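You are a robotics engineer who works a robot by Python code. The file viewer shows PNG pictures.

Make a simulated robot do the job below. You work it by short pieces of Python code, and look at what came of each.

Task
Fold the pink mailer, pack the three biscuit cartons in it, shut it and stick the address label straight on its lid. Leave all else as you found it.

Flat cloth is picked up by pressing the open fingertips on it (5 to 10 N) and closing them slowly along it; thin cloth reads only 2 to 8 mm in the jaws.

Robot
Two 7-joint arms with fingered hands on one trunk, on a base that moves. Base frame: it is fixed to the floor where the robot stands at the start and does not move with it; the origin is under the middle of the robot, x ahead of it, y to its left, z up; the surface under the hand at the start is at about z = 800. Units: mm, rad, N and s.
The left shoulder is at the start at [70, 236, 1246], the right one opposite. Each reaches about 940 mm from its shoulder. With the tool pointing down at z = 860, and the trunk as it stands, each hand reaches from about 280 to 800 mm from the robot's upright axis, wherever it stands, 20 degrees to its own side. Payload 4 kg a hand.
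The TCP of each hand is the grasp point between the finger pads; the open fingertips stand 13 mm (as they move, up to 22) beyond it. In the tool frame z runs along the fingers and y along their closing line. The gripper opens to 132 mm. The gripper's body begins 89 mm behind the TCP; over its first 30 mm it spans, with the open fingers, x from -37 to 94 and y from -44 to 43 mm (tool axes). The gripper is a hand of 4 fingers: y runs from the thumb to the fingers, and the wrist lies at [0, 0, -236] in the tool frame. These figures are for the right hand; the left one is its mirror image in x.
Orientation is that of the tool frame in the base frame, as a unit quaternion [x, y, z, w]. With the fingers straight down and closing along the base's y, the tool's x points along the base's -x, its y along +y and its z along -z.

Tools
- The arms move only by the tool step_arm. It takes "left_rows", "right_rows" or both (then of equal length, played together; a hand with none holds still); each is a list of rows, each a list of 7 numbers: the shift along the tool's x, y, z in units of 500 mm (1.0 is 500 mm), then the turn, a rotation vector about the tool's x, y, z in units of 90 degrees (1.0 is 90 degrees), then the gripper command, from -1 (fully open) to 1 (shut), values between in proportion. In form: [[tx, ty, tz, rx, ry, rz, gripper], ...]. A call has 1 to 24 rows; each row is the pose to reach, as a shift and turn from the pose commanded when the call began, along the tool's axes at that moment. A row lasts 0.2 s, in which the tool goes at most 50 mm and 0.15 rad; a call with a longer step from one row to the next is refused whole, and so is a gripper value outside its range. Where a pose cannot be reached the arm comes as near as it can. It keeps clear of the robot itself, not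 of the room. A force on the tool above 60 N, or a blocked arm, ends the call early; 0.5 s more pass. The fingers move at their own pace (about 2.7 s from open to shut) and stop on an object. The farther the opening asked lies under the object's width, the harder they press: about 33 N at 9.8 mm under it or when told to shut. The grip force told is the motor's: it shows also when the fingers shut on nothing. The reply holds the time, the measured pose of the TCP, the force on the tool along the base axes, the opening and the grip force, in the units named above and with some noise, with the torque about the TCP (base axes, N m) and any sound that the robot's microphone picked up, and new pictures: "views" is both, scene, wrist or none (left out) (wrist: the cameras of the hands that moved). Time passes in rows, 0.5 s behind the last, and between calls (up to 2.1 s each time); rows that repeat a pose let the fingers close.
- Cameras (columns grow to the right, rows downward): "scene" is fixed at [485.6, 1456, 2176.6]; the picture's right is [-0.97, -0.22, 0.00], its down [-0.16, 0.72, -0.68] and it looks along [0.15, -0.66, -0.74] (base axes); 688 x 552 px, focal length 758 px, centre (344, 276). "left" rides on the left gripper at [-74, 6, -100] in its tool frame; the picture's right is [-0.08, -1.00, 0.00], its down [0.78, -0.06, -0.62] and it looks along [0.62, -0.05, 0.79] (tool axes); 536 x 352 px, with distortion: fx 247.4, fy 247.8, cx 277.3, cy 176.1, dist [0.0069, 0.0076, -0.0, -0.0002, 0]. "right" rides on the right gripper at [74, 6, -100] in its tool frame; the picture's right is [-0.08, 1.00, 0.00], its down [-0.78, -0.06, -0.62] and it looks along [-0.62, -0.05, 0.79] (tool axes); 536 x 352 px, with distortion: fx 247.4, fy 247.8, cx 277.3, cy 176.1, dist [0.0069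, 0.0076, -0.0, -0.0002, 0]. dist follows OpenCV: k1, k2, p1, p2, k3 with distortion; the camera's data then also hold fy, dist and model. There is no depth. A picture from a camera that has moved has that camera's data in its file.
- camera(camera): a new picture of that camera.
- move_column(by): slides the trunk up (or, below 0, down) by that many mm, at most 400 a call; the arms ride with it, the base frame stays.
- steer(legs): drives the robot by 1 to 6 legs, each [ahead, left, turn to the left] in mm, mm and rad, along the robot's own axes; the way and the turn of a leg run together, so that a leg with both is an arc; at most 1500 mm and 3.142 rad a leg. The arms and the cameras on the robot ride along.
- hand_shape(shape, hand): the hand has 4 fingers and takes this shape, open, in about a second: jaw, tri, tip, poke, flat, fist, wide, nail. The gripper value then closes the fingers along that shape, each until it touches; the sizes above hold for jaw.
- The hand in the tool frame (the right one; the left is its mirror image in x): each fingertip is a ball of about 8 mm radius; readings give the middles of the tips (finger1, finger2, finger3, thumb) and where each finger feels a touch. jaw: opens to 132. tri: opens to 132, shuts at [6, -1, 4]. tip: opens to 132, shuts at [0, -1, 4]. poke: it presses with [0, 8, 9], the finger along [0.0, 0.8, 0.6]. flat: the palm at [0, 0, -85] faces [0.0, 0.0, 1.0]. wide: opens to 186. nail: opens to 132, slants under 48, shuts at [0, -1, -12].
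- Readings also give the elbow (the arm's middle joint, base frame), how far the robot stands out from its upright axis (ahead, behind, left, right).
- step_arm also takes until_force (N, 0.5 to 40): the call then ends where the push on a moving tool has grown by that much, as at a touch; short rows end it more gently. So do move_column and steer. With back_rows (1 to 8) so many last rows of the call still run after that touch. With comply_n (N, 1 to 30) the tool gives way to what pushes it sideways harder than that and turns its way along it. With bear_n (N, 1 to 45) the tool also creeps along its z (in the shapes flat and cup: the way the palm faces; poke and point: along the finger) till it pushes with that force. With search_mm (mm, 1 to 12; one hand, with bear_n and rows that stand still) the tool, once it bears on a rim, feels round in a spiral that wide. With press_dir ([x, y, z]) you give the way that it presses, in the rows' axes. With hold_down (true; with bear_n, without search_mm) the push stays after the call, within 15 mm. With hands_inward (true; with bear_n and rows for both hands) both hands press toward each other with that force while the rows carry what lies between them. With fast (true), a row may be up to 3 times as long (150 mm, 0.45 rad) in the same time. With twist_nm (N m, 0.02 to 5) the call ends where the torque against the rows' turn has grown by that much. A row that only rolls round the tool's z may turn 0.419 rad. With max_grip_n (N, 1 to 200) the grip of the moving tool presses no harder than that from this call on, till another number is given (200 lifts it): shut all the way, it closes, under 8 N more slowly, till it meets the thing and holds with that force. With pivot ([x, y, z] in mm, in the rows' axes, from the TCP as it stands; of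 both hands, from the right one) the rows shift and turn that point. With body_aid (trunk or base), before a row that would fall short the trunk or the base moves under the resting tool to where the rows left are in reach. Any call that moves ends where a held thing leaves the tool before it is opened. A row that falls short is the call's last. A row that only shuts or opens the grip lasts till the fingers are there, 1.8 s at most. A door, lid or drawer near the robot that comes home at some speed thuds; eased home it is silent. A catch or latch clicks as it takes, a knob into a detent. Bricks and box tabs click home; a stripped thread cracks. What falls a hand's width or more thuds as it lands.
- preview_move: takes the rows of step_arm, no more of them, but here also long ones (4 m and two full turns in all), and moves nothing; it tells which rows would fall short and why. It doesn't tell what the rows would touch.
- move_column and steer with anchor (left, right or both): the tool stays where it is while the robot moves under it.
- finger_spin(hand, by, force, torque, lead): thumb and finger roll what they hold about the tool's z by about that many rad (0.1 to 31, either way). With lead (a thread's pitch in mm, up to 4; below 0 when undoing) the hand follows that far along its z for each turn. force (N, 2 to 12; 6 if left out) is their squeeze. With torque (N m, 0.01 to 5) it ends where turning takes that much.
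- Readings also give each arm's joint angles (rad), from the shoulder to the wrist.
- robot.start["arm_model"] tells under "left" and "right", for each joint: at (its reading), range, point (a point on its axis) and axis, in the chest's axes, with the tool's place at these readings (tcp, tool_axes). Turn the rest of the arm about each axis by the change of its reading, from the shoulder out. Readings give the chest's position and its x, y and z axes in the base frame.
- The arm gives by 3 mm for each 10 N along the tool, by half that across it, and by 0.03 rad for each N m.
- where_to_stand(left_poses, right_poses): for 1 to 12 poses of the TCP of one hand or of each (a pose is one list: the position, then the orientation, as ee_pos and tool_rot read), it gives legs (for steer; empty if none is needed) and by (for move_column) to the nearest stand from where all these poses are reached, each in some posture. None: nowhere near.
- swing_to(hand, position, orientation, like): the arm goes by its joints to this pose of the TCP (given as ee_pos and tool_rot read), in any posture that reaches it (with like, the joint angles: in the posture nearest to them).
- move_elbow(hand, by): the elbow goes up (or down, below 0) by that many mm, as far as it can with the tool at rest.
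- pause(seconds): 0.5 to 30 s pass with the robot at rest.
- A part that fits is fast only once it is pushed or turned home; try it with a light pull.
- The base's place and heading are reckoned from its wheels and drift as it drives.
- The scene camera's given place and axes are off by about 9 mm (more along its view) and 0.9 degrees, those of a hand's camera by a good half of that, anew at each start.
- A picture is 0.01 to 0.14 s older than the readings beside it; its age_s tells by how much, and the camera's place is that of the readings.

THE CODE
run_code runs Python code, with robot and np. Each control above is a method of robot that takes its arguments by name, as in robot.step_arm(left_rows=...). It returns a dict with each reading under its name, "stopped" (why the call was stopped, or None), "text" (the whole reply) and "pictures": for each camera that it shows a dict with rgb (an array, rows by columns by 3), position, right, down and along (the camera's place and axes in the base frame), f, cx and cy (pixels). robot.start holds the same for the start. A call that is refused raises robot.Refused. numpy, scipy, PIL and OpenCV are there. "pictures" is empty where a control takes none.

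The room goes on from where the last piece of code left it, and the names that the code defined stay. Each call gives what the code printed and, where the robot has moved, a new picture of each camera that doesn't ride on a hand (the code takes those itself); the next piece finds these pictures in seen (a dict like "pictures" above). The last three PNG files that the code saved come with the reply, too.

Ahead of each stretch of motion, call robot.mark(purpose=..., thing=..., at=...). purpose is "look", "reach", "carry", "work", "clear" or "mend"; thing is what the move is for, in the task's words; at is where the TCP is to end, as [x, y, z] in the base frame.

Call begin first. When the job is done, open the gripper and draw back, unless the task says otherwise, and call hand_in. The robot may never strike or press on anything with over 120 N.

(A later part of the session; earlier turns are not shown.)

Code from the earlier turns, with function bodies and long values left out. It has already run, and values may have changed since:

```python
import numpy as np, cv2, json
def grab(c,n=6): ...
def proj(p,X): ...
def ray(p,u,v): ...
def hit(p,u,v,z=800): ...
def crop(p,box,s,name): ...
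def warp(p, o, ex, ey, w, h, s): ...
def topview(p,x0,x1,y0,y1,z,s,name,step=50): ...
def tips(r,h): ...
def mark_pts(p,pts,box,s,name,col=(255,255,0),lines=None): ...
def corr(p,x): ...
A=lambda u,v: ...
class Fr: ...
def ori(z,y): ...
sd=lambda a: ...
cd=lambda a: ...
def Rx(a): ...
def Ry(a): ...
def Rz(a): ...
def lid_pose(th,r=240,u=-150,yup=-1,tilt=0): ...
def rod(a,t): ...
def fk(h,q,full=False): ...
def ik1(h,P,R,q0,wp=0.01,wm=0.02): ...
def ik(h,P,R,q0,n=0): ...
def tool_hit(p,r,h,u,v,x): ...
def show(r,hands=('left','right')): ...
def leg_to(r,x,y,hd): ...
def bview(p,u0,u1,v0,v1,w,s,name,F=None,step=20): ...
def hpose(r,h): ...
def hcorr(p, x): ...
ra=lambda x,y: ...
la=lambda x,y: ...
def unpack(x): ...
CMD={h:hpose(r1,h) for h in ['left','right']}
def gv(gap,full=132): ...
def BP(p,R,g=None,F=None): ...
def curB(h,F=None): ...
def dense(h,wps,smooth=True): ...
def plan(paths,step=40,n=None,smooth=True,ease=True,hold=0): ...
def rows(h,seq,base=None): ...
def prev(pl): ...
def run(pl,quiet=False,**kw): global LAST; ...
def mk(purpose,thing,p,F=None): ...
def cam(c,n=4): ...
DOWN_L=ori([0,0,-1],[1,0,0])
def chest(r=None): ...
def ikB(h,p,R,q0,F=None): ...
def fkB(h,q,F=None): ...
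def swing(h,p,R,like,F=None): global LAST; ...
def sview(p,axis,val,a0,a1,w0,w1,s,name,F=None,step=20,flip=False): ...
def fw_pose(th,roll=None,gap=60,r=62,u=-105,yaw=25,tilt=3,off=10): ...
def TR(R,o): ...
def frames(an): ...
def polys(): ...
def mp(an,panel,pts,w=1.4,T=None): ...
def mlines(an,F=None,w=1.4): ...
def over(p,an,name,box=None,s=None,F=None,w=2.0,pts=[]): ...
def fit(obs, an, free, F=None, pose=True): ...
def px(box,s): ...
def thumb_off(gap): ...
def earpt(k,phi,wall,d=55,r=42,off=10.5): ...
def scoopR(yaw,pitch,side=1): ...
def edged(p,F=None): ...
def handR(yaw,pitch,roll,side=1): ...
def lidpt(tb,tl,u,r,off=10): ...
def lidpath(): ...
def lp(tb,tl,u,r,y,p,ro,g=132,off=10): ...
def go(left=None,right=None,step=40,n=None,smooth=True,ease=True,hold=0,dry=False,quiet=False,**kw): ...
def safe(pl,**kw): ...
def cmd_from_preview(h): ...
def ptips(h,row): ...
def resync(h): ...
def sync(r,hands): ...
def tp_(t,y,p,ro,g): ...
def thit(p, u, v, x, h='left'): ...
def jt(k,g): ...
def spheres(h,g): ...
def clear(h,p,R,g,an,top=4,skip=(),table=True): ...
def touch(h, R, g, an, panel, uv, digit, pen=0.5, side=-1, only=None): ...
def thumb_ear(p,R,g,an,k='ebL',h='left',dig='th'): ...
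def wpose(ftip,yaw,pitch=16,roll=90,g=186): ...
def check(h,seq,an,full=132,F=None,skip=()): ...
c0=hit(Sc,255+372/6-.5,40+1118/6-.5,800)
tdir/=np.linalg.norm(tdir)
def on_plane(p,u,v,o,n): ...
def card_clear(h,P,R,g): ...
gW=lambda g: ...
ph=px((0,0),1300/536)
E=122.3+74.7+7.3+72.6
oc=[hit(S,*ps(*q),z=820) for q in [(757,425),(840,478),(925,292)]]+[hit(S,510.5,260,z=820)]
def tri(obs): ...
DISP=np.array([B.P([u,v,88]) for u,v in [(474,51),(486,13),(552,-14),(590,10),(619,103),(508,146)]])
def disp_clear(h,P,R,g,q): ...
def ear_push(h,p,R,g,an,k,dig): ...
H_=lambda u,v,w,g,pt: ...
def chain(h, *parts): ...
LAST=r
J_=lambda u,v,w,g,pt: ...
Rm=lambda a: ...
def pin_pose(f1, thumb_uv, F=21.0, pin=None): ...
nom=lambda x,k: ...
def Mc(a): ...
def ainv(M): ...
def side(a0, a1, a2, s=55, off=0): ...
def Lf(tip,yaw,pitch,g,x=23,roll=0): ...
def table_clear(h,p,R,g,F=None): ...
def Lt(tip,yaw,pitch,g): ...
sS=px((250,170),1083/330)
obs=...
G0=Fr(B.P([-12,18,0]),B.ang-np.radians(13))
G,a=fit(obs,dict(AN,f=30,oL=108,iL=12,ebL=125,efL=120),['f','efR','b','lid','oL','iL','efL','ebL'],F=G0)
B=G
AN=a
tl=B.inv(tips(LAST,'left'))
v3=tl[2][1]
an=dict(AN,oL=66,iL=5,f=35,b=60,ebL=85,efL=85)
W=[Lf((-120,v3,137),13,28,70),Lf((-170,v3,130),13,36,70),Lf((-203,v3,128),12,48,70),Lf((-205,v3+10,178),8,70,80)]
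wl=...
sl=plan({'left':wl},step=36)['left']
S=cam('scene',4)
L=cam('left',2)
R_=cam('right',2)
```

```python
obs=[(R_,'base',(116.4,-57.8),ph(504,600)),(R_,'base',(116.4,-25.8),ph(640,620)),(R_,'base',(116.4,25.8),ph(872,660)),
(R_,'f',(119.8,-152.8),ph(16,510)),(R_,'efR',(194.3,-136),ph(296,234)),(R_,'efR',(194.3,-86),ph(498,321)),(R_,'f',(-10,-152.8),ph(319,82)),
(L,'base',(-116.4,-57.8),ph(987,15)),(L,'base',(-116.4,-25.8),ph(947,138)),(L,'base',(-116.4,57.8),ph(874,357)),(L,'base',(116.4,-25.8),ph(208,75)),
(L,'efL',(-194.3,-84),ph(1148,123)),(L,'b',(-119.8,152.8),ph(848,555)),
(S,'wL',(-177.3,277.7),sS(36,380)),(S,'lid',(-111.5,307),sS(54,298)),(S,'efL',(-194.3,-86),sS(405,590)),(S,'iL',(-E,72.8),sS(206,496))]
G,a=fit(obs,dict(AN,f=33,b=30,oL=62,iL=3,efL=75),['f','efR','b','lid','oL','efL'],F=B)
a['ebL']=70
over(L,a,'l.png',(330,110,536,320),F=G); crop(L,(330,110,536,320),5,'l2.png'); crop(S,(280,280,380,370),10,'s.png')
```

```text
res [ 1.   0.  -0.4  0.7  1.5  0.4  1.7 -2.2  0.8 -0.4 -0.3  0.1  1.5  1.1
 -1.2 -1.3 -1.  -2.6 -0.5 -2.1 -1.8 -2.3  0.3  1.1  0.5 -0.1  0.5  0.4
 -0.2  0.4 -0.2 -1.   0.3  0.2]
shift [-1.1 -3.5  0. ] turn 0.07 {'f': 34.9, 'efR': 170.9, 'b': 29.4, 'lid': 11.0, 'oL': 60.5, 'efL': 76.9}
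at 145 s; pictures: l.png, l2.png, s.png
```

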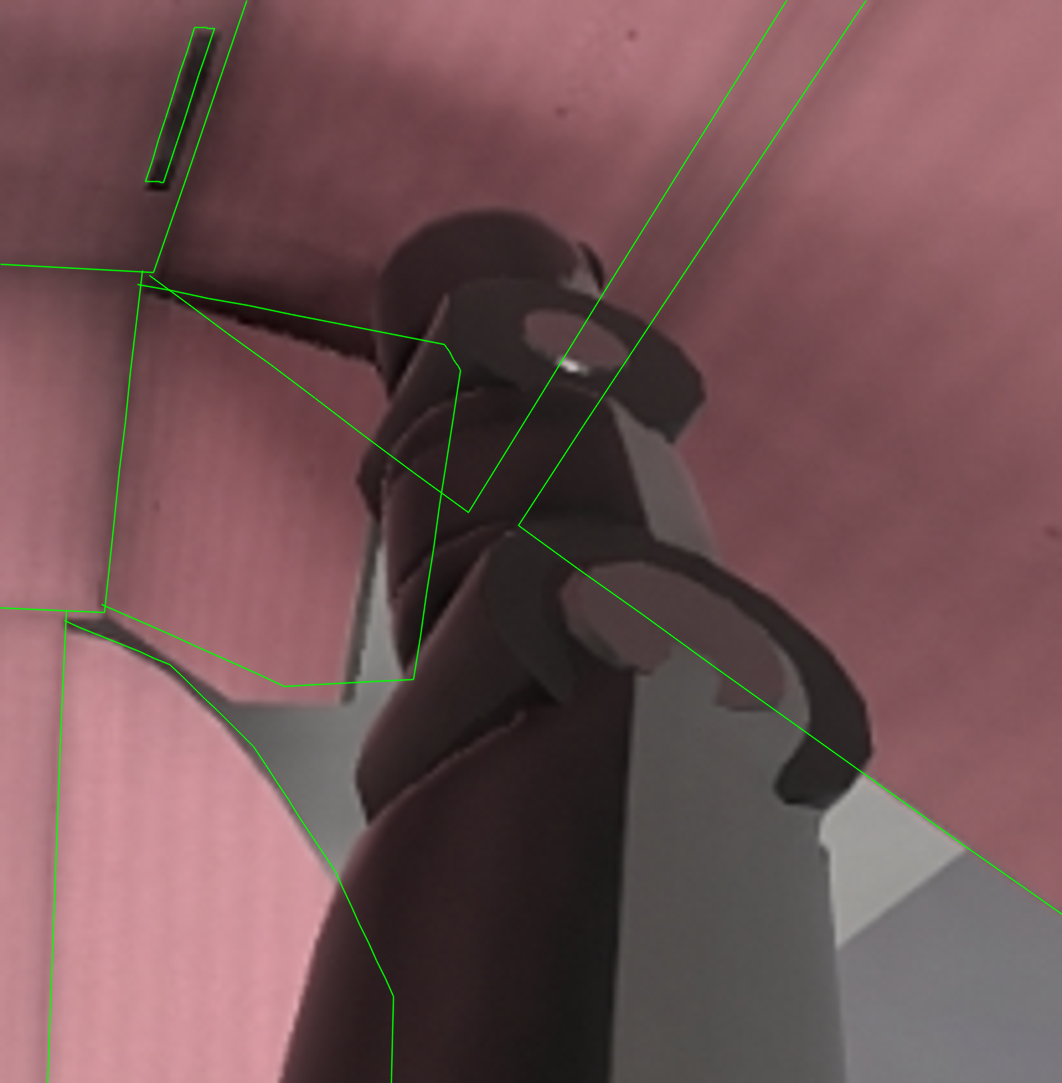

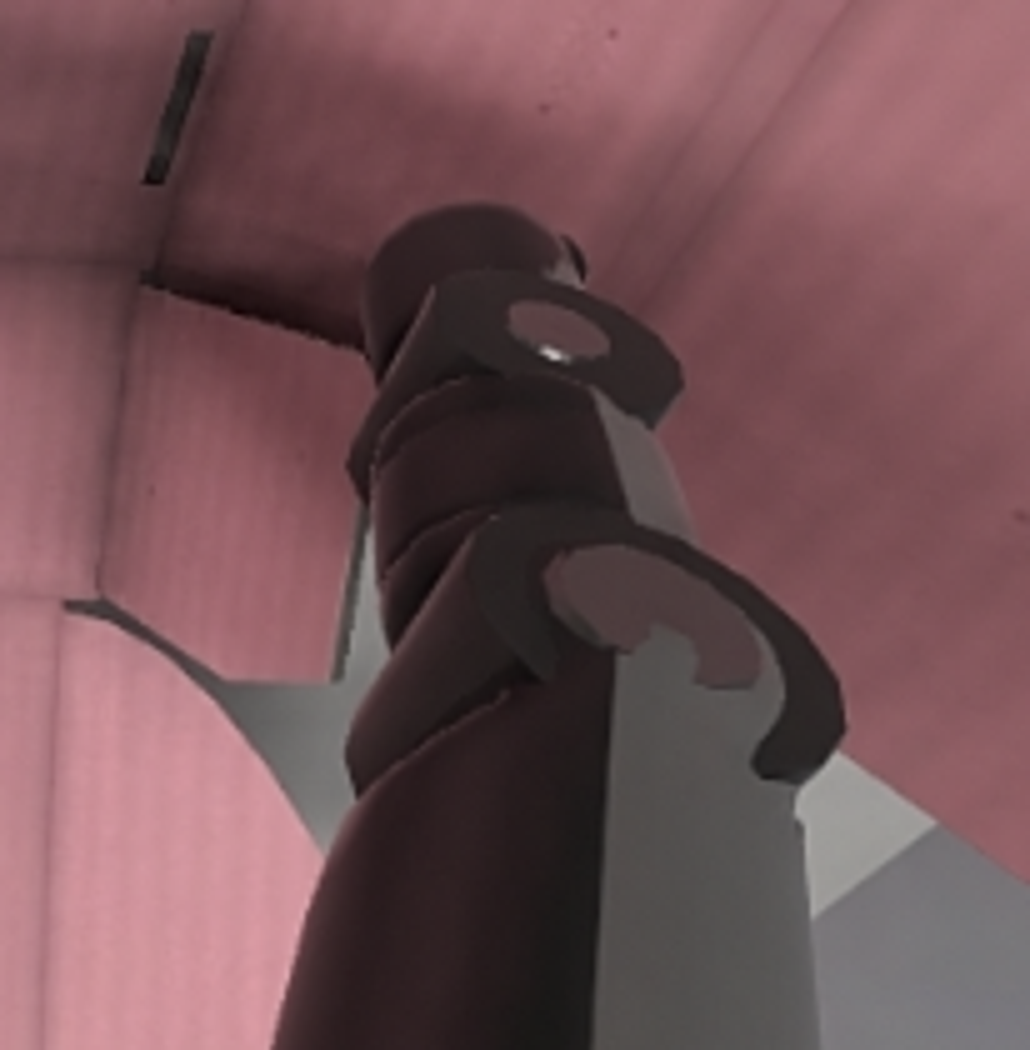

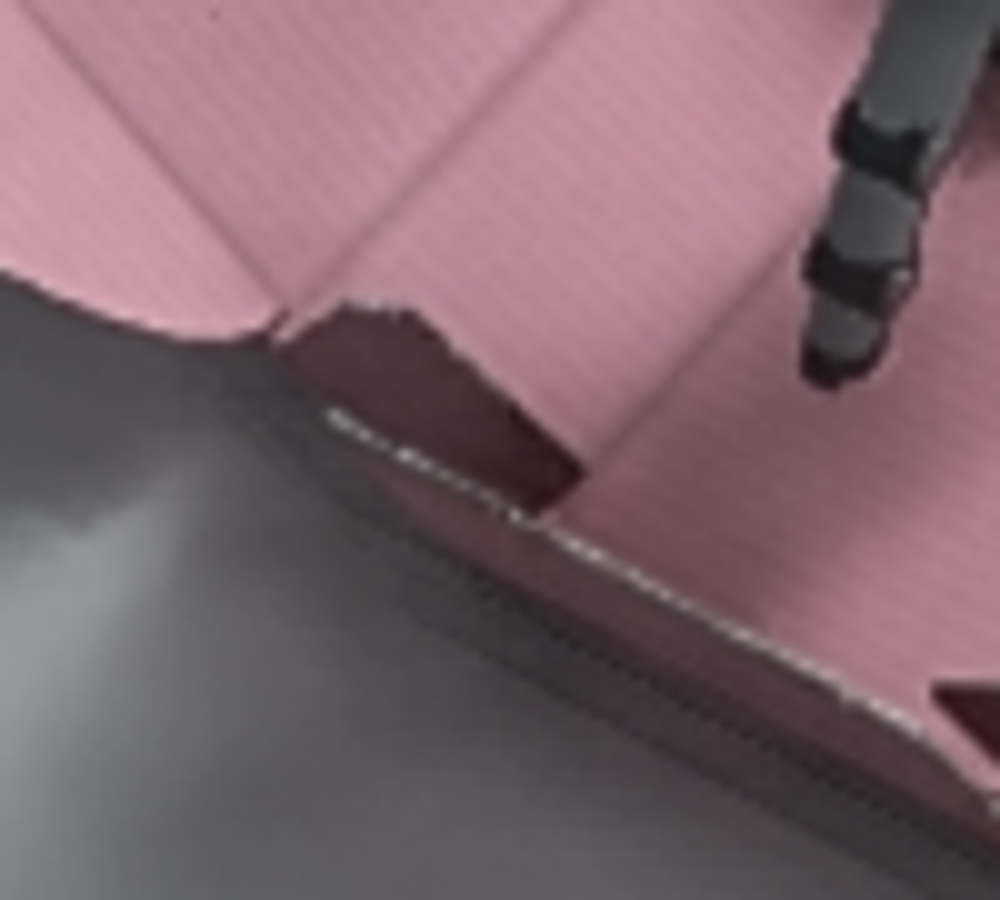

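```python
B=G; AN=a; AN.update(ebL=78,iL=3,ebR=160)
BLUE=np.array([hit(S,*sS(*q),z=820) for q in [(391,57),(458,57),(463,164),(394,164)]])
print(B.inv(BLUE).round(), [B.inv(x).round() for x in oc], B.inv(c0).round(), np.degrees(B.ang))
def turned(F,c,deg,shift=(0,0)):
    C=F.P([c[0],c[1],0]); Rr=Rz(deg); return Fr(C+Rr@(F.c-C)+F.R@np.r_[shift,0],F.ang+np.radians(deg))
B2=turned(B,(-30,0),18)
print(B2.inv(BLUE).round(), [B2.inv(x).round() for x in oc], B2.inv(c0).round(), B2.inv(DISP).round()[:3],[edged(c,B2) for c in [(-122,-79),(122,-79)]])
for F in (B,B2):
    q,e,er,pts=ikB('right',np.array([98,0,36]),handR(0,16,90,-1),LAST['right_joint angles'],F); print(q.round(2),round(e,1))
    q,e,er,pts=ikB('right',np.array([115,60,36]),handR(12,16,90,-1),q,F); print(q.round(2),round(e,1))
    q,e,er,pts=ikB('left',np.array([-230,-20,100]),handR(0,45,0),LAST['left_joint angles'],F); print(q.round(2),round(e,1))
print(handR(12,16,90,-1).round(2))
```

```text
[[350. 274.  20.]
 [381. 228.  20.]
 [273. 158.  20.]
 [242. 203.  20.]] [array([204., -85.,  20.]), array([ 195., -134.,   20.]), array([ 332., -113.,   20.]), array([ 316., -164.,   20.])] [162. 315.   0.] -21.45119589832481
[[416. 143.  20.]
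 [431.  90.  20.]
 [307.  56.  20.]
 [292. 109.  20.]] [array([ 166., -153.,   20.]), array([ 143., -197.,   20.]), array([ 280., -219.,   20.]), array([ 249., -263.,   20.])] [250. 241.   0.] [[473.   9.  88.]
 [485. -29.  88.]
 [550. -57.  88.]] [array([-349.,  -39.]), array([-578., -119.])]
[ 0.95  1.62 -1.82  2.44  0.2   0.17  2.44] 0.0
[ 0.72  1.64 -1.62  2.41  0.35  0.07  2.51] 0.0
[ 1.93  0.64 -2.12  1.41 -0.99  1.1   0.41] 0.0
[ 1.13  1.5  -1.73  2.15 -0.11  0.57  2.51] 0.0
[ 0.92  1.51 -1.52  2.11 -0.    0.45  2.61] 0.0
[ 1.82  1.06 -1.82  1.88 -0.96  0.73  0.81] 0.0
[[-0.27  0.21 -0.94]
 [ 0.06  0.98  0.2 ]
 [ 0.96 -0.   -0.28]]
at 145 s; pictures: none, as the robot has not moved
```

```python
mk('reach','pink mailer: hold its base down',(-30,0,10))
sl=plan({'left':[BP((-30,0,24),DOWN_L,gW(132))]},step=36)['left']+[BP((-30,0,w),DOWN_L,gW(132)) for w in (15,10)]
print(check('left',sl,AN,186,skip=('base',))[:4])
pR,RR=curB('right'); print(pR)
sr0=[(CMD['right'][0],CMD['right'][1],-1)]*len(sl)
RQ=handR(8,24,91,-1)
sr=plan({'right':[BP(pR+[4,0,17],RR,-1),BP((125,-10,46),RQ,-1),BP((178,-2,46),handR(4,24,90,-1),-1)]},step=26)['right']
r=safe({'left':sl+[sl[-1]]*len(sr),'right':sr0+sr})
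S=cam('scene',4); L=cam('left',2); R_=cam('right',2)
an=dict(AN,f=56,b=43,efR=88,ebR=88)
over(S,an,'s.png',(250,170,540,500)); over(R_,an,'r.png')
```

```text
[(5, -3.0, 'table', 'f1tip'), (4, 2.0, 'table', 'f1tip'), (3, 11.0, 'table', 'f1tip'), (2, 21.0, 'oL', 'thtip')]
[ 78.77491853 -20.87380441  27.97788534]
Traceback (most recent call last):
  File "code107", line 9, in <module>
    r=safe({'left':sl+[sl[-1]]*len(sr),'right':sr0+sr})
  File "code44", line 12, in safe
    if 'every row is in reach' not in t: raise RuntimeError(t)
                                         ^^^^^^^^^^^^^^^^^^^^^
RuntimeError: right hand would fall short: row 10, 11, 12, 13, 14, 15 (row 10: joint 4 at its end (1 is at the shoulder); short by 7.0 mm and 0.07 rad; the last pose is in reach with the trunk moved by 50.0 mm; with body_aid the robot looks for a place from which the rows are in reach)
left fingertips at the last pose, as now bent (base frame): [[584.0, 286.0, 805.0], [605.0, 278.0, 805.0], [626.0, 269.0, 804.0], [659.0, 416.0, 806.0]]
right fingertips at the last pose, as now bent (base frame): [[627.0, 134.0, 865.0], [623.0, 126.0, 844.0], [618.0, 119.0, 823.0], [488.0, 189.0, 844.0]]
at 145 s; pictures: scene
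```

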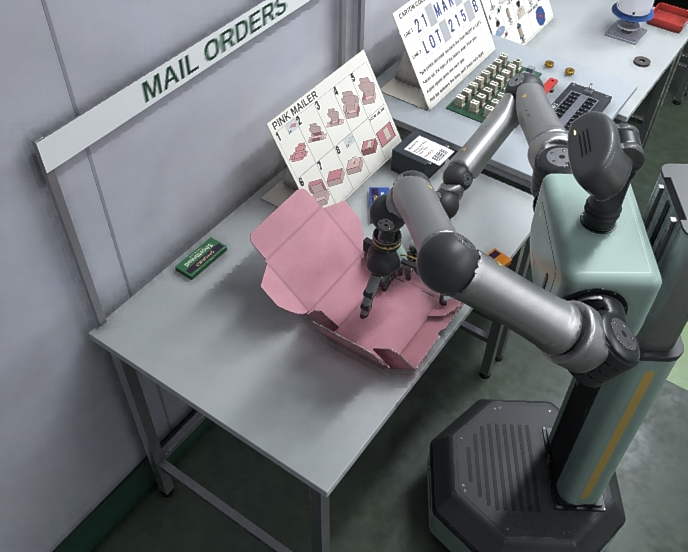

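```python
RQ=handR(-14,24,92,-1)
sr=plan({'right':[BP(pR+[4,0,17],RR,-1),BP((128,-10,45),RQ,-1),BP((188,6,45),handR(-16,24,90,-1),-1)]},step=26)['right']
r=safe({'left':sl+[sl[-1]]*len(sr),'right':sr0+sr})
S=cam('scene',4); L=cam('left',2); R_=cam('right',2)
an=dict(AN,f=56,b=43,efR=88,ebR=88)
over(S,an,'s.png',(250,170,540,500)); over(R_,an,'r.png')
```

```text
t 148.8 stopped: None
  left B [-30.2   1.1  14.7] F [ 1.  -0.6 11.2] gap 131.9 gf 0.1 q [ 2.01  0.03 -2.02  1.8  -1.04  0.33  1.21]
  right B [187.    6.2  44.5] F [-0.9  0.1 -0.8] gap 132.0 gf 0.1 q [ 1.55  1.88 -2.01  2.33 -0.48  0.59  2.36]
   left_touch: [[-23.2, 74.1, 11.7], [0.5, 73.9, 11.0], [24.0, 74.0, 11.5], [-0.4, -76.1, 10.9]] | left joints allow a turn about the tool's z of: [3.665, -1.92] | right joints allow a turn about the tool's z of: [0.524, -5.411] | stops so far: 1, the hardest at 64 N
   err left [-0.2  1.1  4.7] [ 0.2 -0.1 -0.1]
   err right [-1.   0.2 -0.5] [-0.1 -0.2 -0.2]
at 149 s; pictures: scene, s.png, r.png
```

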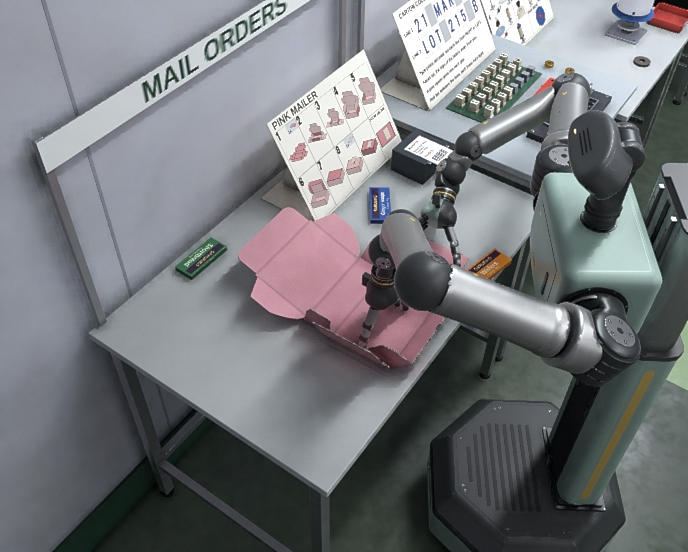

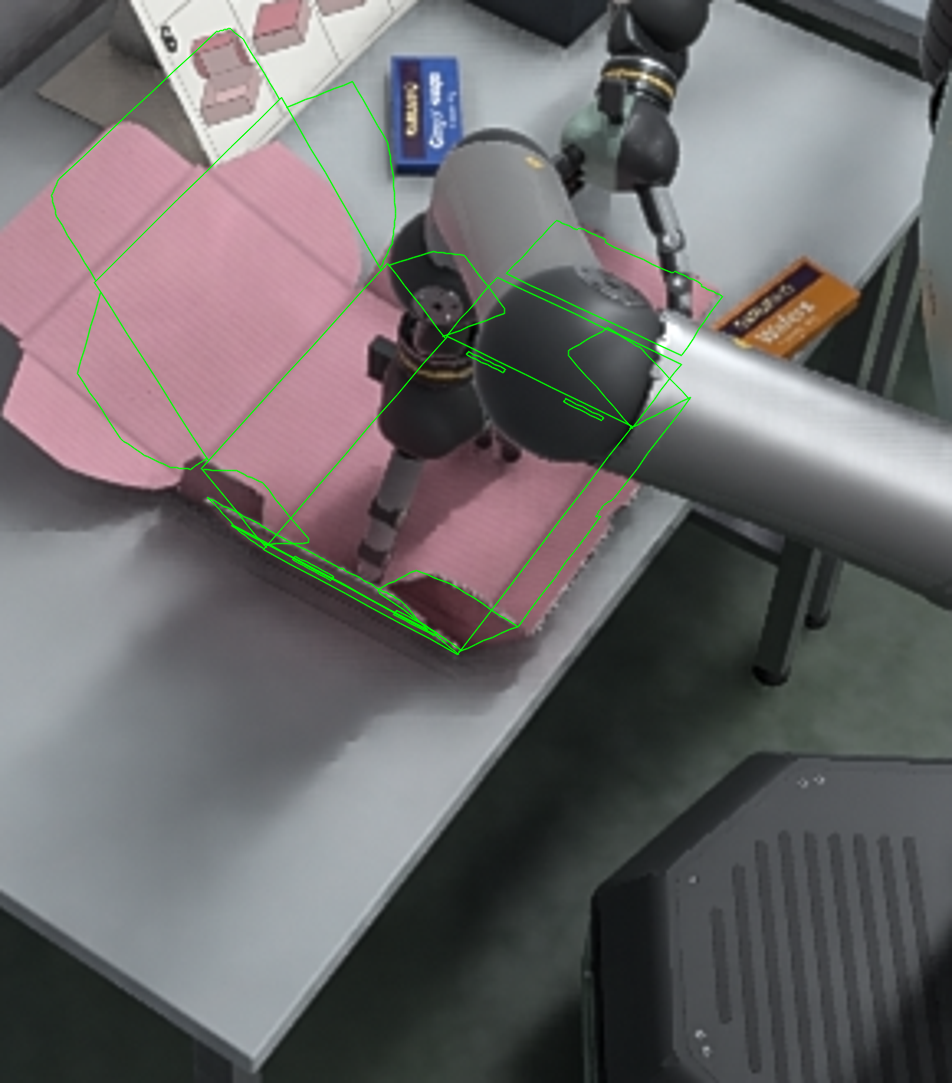

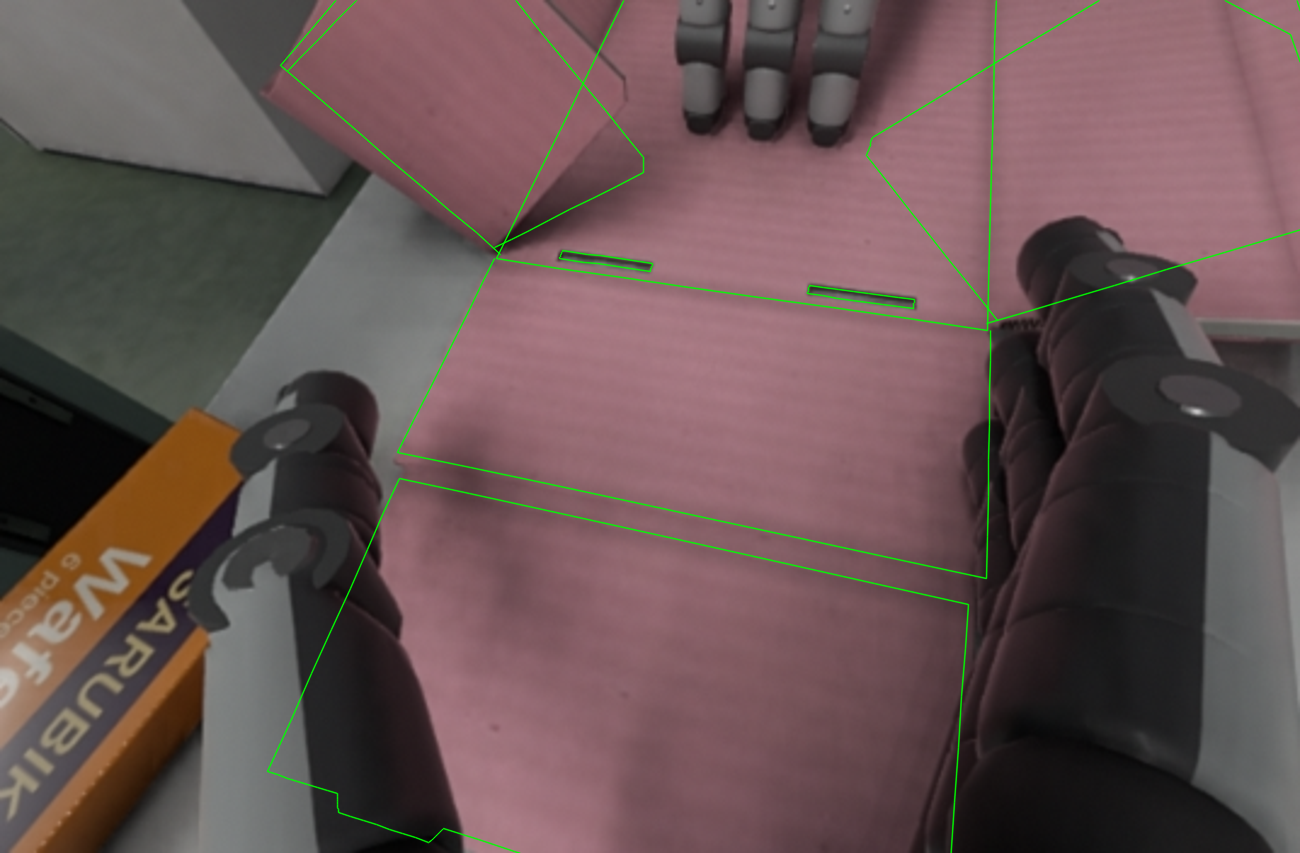

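```python
crop(R_,(380,0,536,200),5.4,'r.png'); crop(L,(0,0,536,352),1300/536,'l.png'); crop(S,(220,190,480,380),5,'s.png')
print(B.inv(tips(LAST,'right')).round(1),LAST['right_fingertips'])
```

```text
[[152.6  73.9  63.2]
 [162.8  75.8  42. ]
 [171.9  78.9  21. ]
 [204.2 -67.4  43.3]] [[23.2, 74.5, 5.6], [-0.4, 73.6, 4.8], [-23.5, 74.1, 4.6], [0.2, -75.5, 3.8]]
at 149 s; pictures: r.png, l.png, s.png
```

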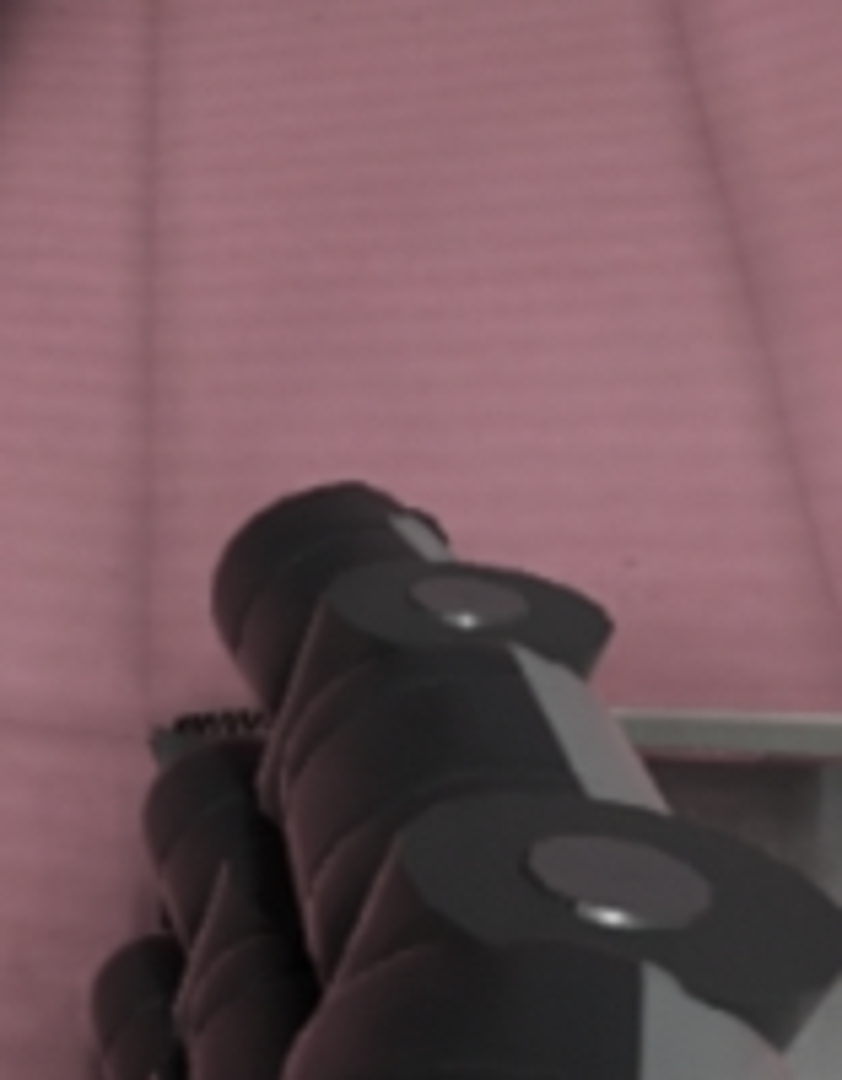

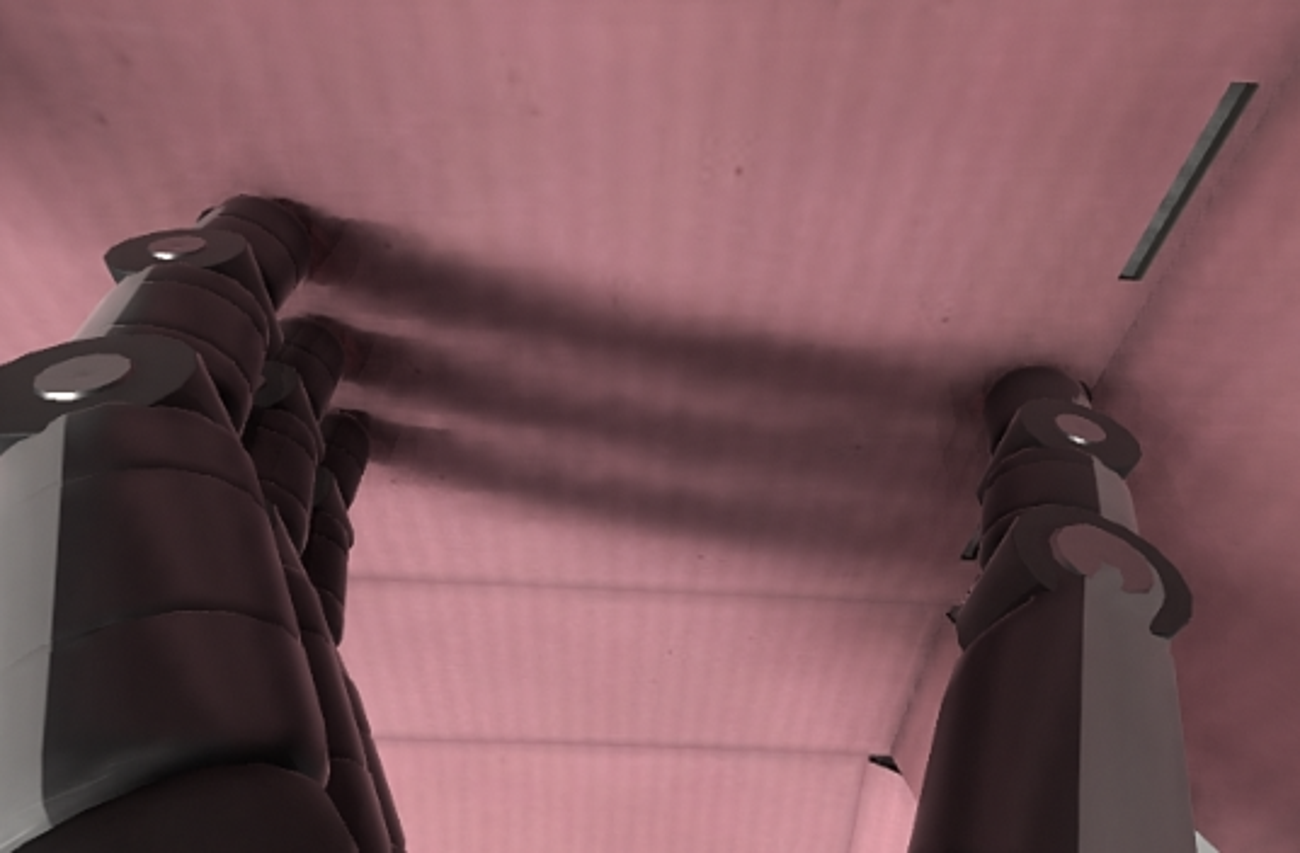

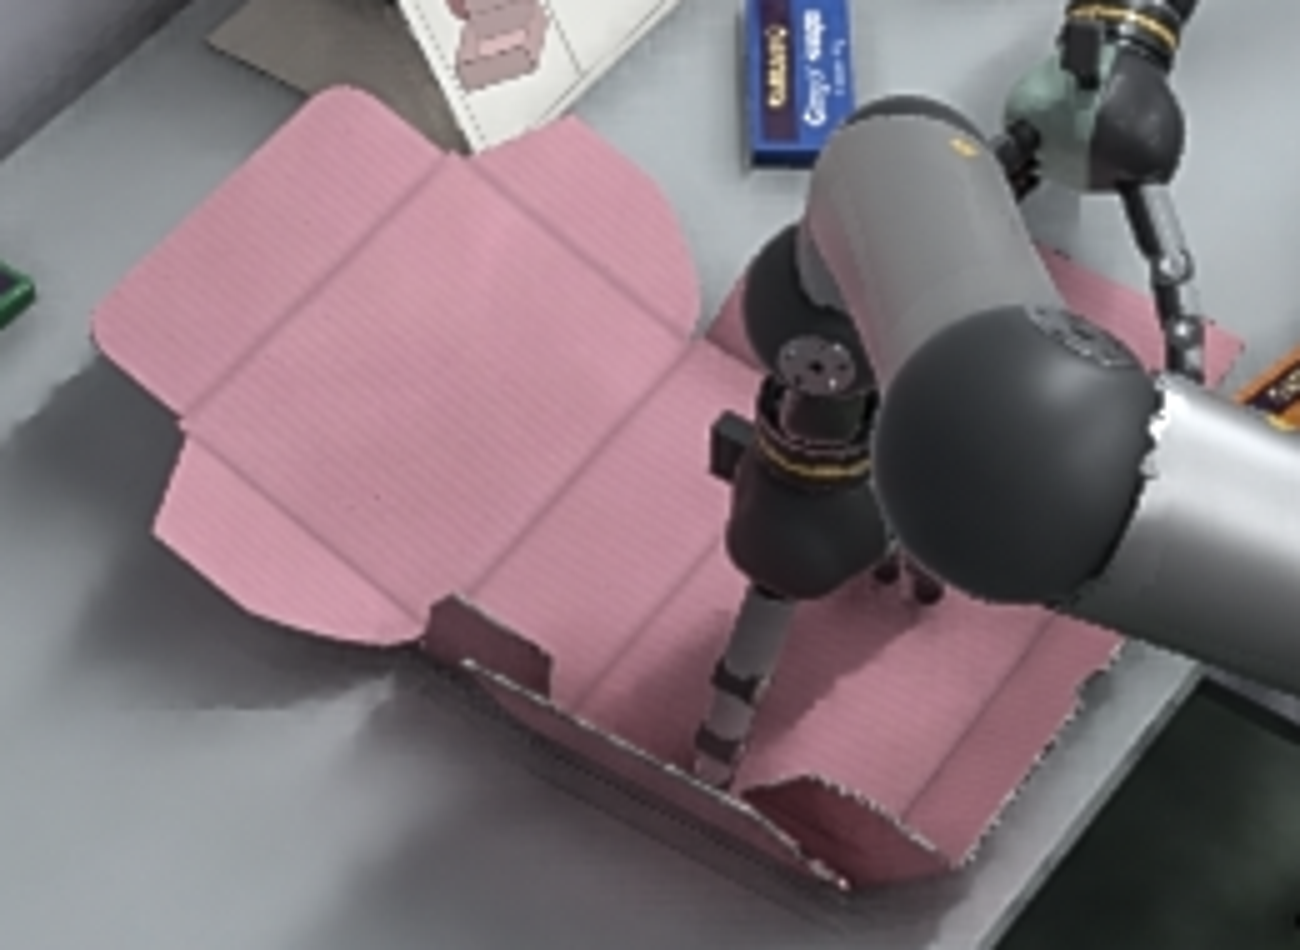

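```python
B2=turned(B,(-30,0),15,(-25,0))
mk('mend','pink mailer: turn it away from the orange carton',(-30,0,10),F=B2)
sl=plan({'left':[BP((-30,0,10.5),DOWN_L,gW(132),F=B2)]},n=8)['left']
r=safe({'left':sl})
S=cam('scene',4); L=cam('left',2); R_=cam('right',2)
an=dict(AN,f=47,b=22,efR=90,ebR=66)
over(S,an,'s.png',(200,170,540,450),F=B2); over(R_,an,'r.png',F=B2)
```

```text
t 150.9 stopped: None
  left B [-52.5   2.5  15. ] F [ 3.9 -0.7 12.7] gap 130.9 gf 0.0 q [ 1.99  0.09 -2.01  1.8  -1.09  0.31  1.4 ]
  right B [187.1   6.3  44.5] F [0.8 0.1 0.9] gap 132.0 gf 0.1 q [ 1.55  1.88 -2.01  2.33 -0.48  0.59  2.36]
   left_touch: [[-22.7, 72.9, 12.2], [0.6, 75.8, 12.1], [23.2, 72.8, 11.7], [0.5, -76.0, 10.6]] | left joints allow a turn about the tool's z of: [4.712, -1.571] | stops so far: 1, the hardest at 64 N
   err left [2.5 2.5 4.5] [ 0.2 -0.3 -0.8]
at 151 s; pictures: scene, s.png, r.png
```

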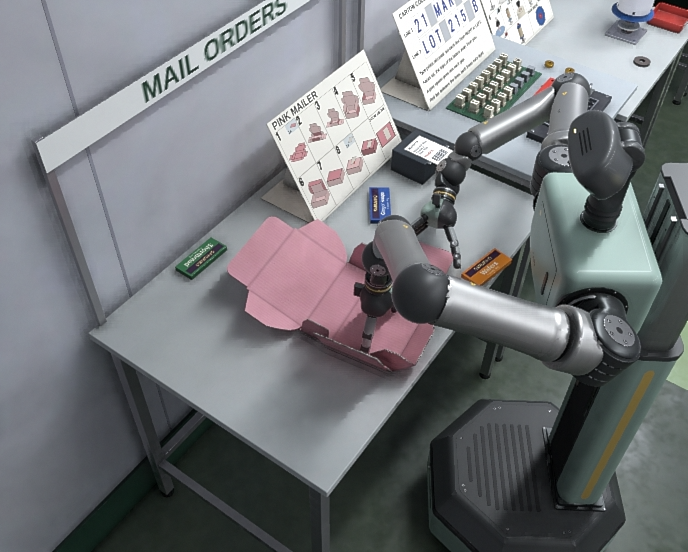

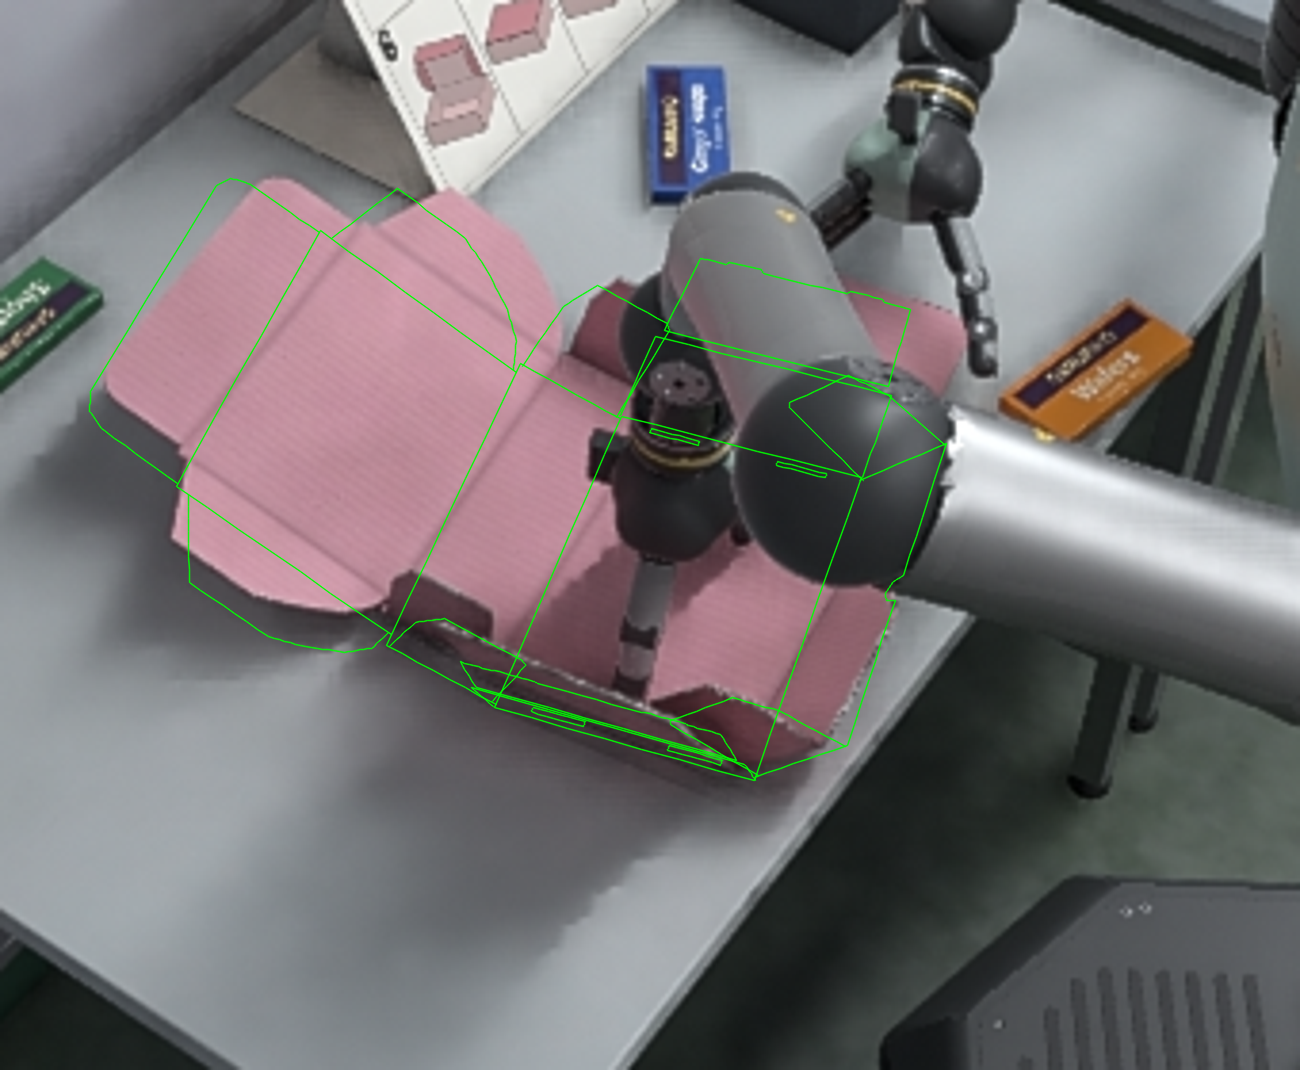

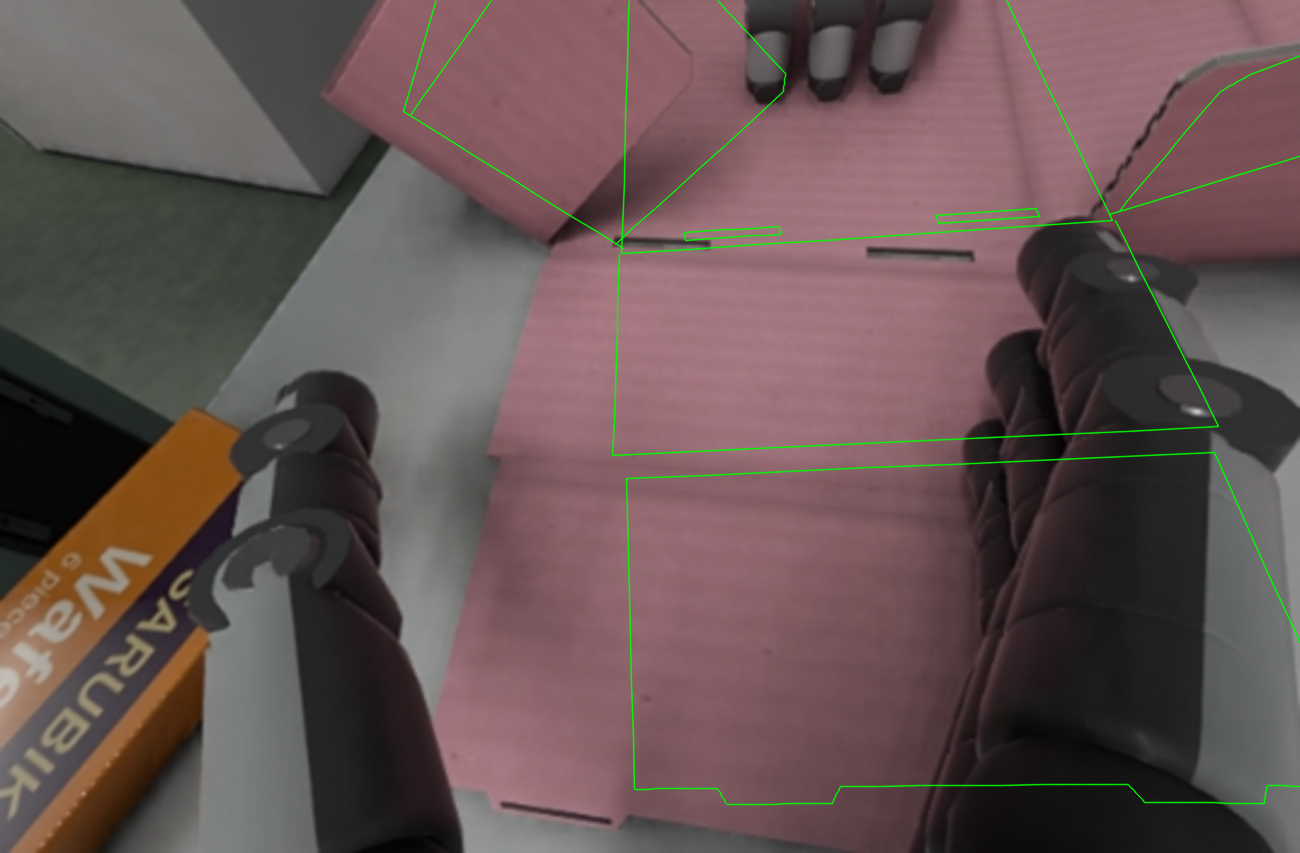

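```python
sS=px((200,170),1300/340)
obs=[(R_,'base',(116.4,-57.8),ph(616,242)),(R_,'base',(116.4,-25.8),ph(710,245)),(R_,'base',(116.4,25.8),ph(867,252)),(R_,'base',(116.4,57.8),ph(973,256)),(R_,'oR',(200,-80),ph(488,456)),
(R_,'f',(119.8,-152.8),ph(322,95)),(R_,'efR',(194.3,-86),ph(692,54)),(R_,'ebR',(194.3,86),ph(1213,60)),(R_,'ebR',(191,82.5),ph(1178,82)),
(S,'wL',(-177.3,277.7),sS(172,537)),(S,'lid',(-111.5,307),sS(185,453)),(S,'lid',(111.5,307),sS(367,225)),(S,'wR',(177.3,277.7),sS(452,187)),(S,'b',(119.8,152.8),sS(565,355)),(S,'efL',(-194.3,-86),sS(652,703)),(S,'iR',(E,-72.8),sS(967,322)),(S,'ebL',(-194.3,136),sS(412,571))]
G,a=fit(obs,dict(AN,f=45,b=17,efR=90,ebR=66),['f','efR','ebR','b','lid','efL','ebL','wR','wL'],F=turned(B,(-30,0),8,(-20,0)))
over(S,a,'s.png',(200,170,540,450),F=G)
print(G.inv(BLUE).round(), [G.inv(x).round() for x in oc], G.inv(c0).round(),(tdir@G.R).round(2), np.degrees(G.ang))
print(G.inv(tips(LAST,'left')).round(),G.inv(tips(LAST,'right')).round())
```

```text
res [ 0.  -0.2 -0.2  0.2  0.5  0.  -0.2  0.1  0.3  0.8  1.8 -0.2 -0.8  0.1
 -0.5  0.9  0.7 -0.9  0.9  0.6 -0.5  0.2 -0.1 -0.3  0.2  0.1  0.5 -0.1
  0.2  0.1  2.7  1.9  0.8  0.5]
shift [ 5.6 -1.5  0. ] turn -1.34 {'f': 46.5, 'efR': 103.5, 'ebR': 77.2, 'b': 9.9, 'lid': 13.4, 'efL': 77.6, 'ebL': 79.2, 'wR': 0.9, 'wL': 17.1}
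[[393. 226.  20.]
 [419. 177.  20.]
 [304. 120.  20.]
 [278. 168.  20.]] [array([ 206., -113.,   20.]), array([ 192., -161.,   20.]), array([ 331., -155.,   20.]), array([ 309., -205.,   20.])] [211. 289.   0.] [ 0.99 -0.14  0.  ] -14.794652402507923
[[  37.  -10.   10.]
 [  37.   13.   11.]
 [  32.   37.   10.]
 [-112.   -6.   11.]] [[174.  51.  63.]
 [185.  51.  42.]
 [194.  53.  21.]
 [209. -96.  43.]]
at 151 s; pictures: s.png
```

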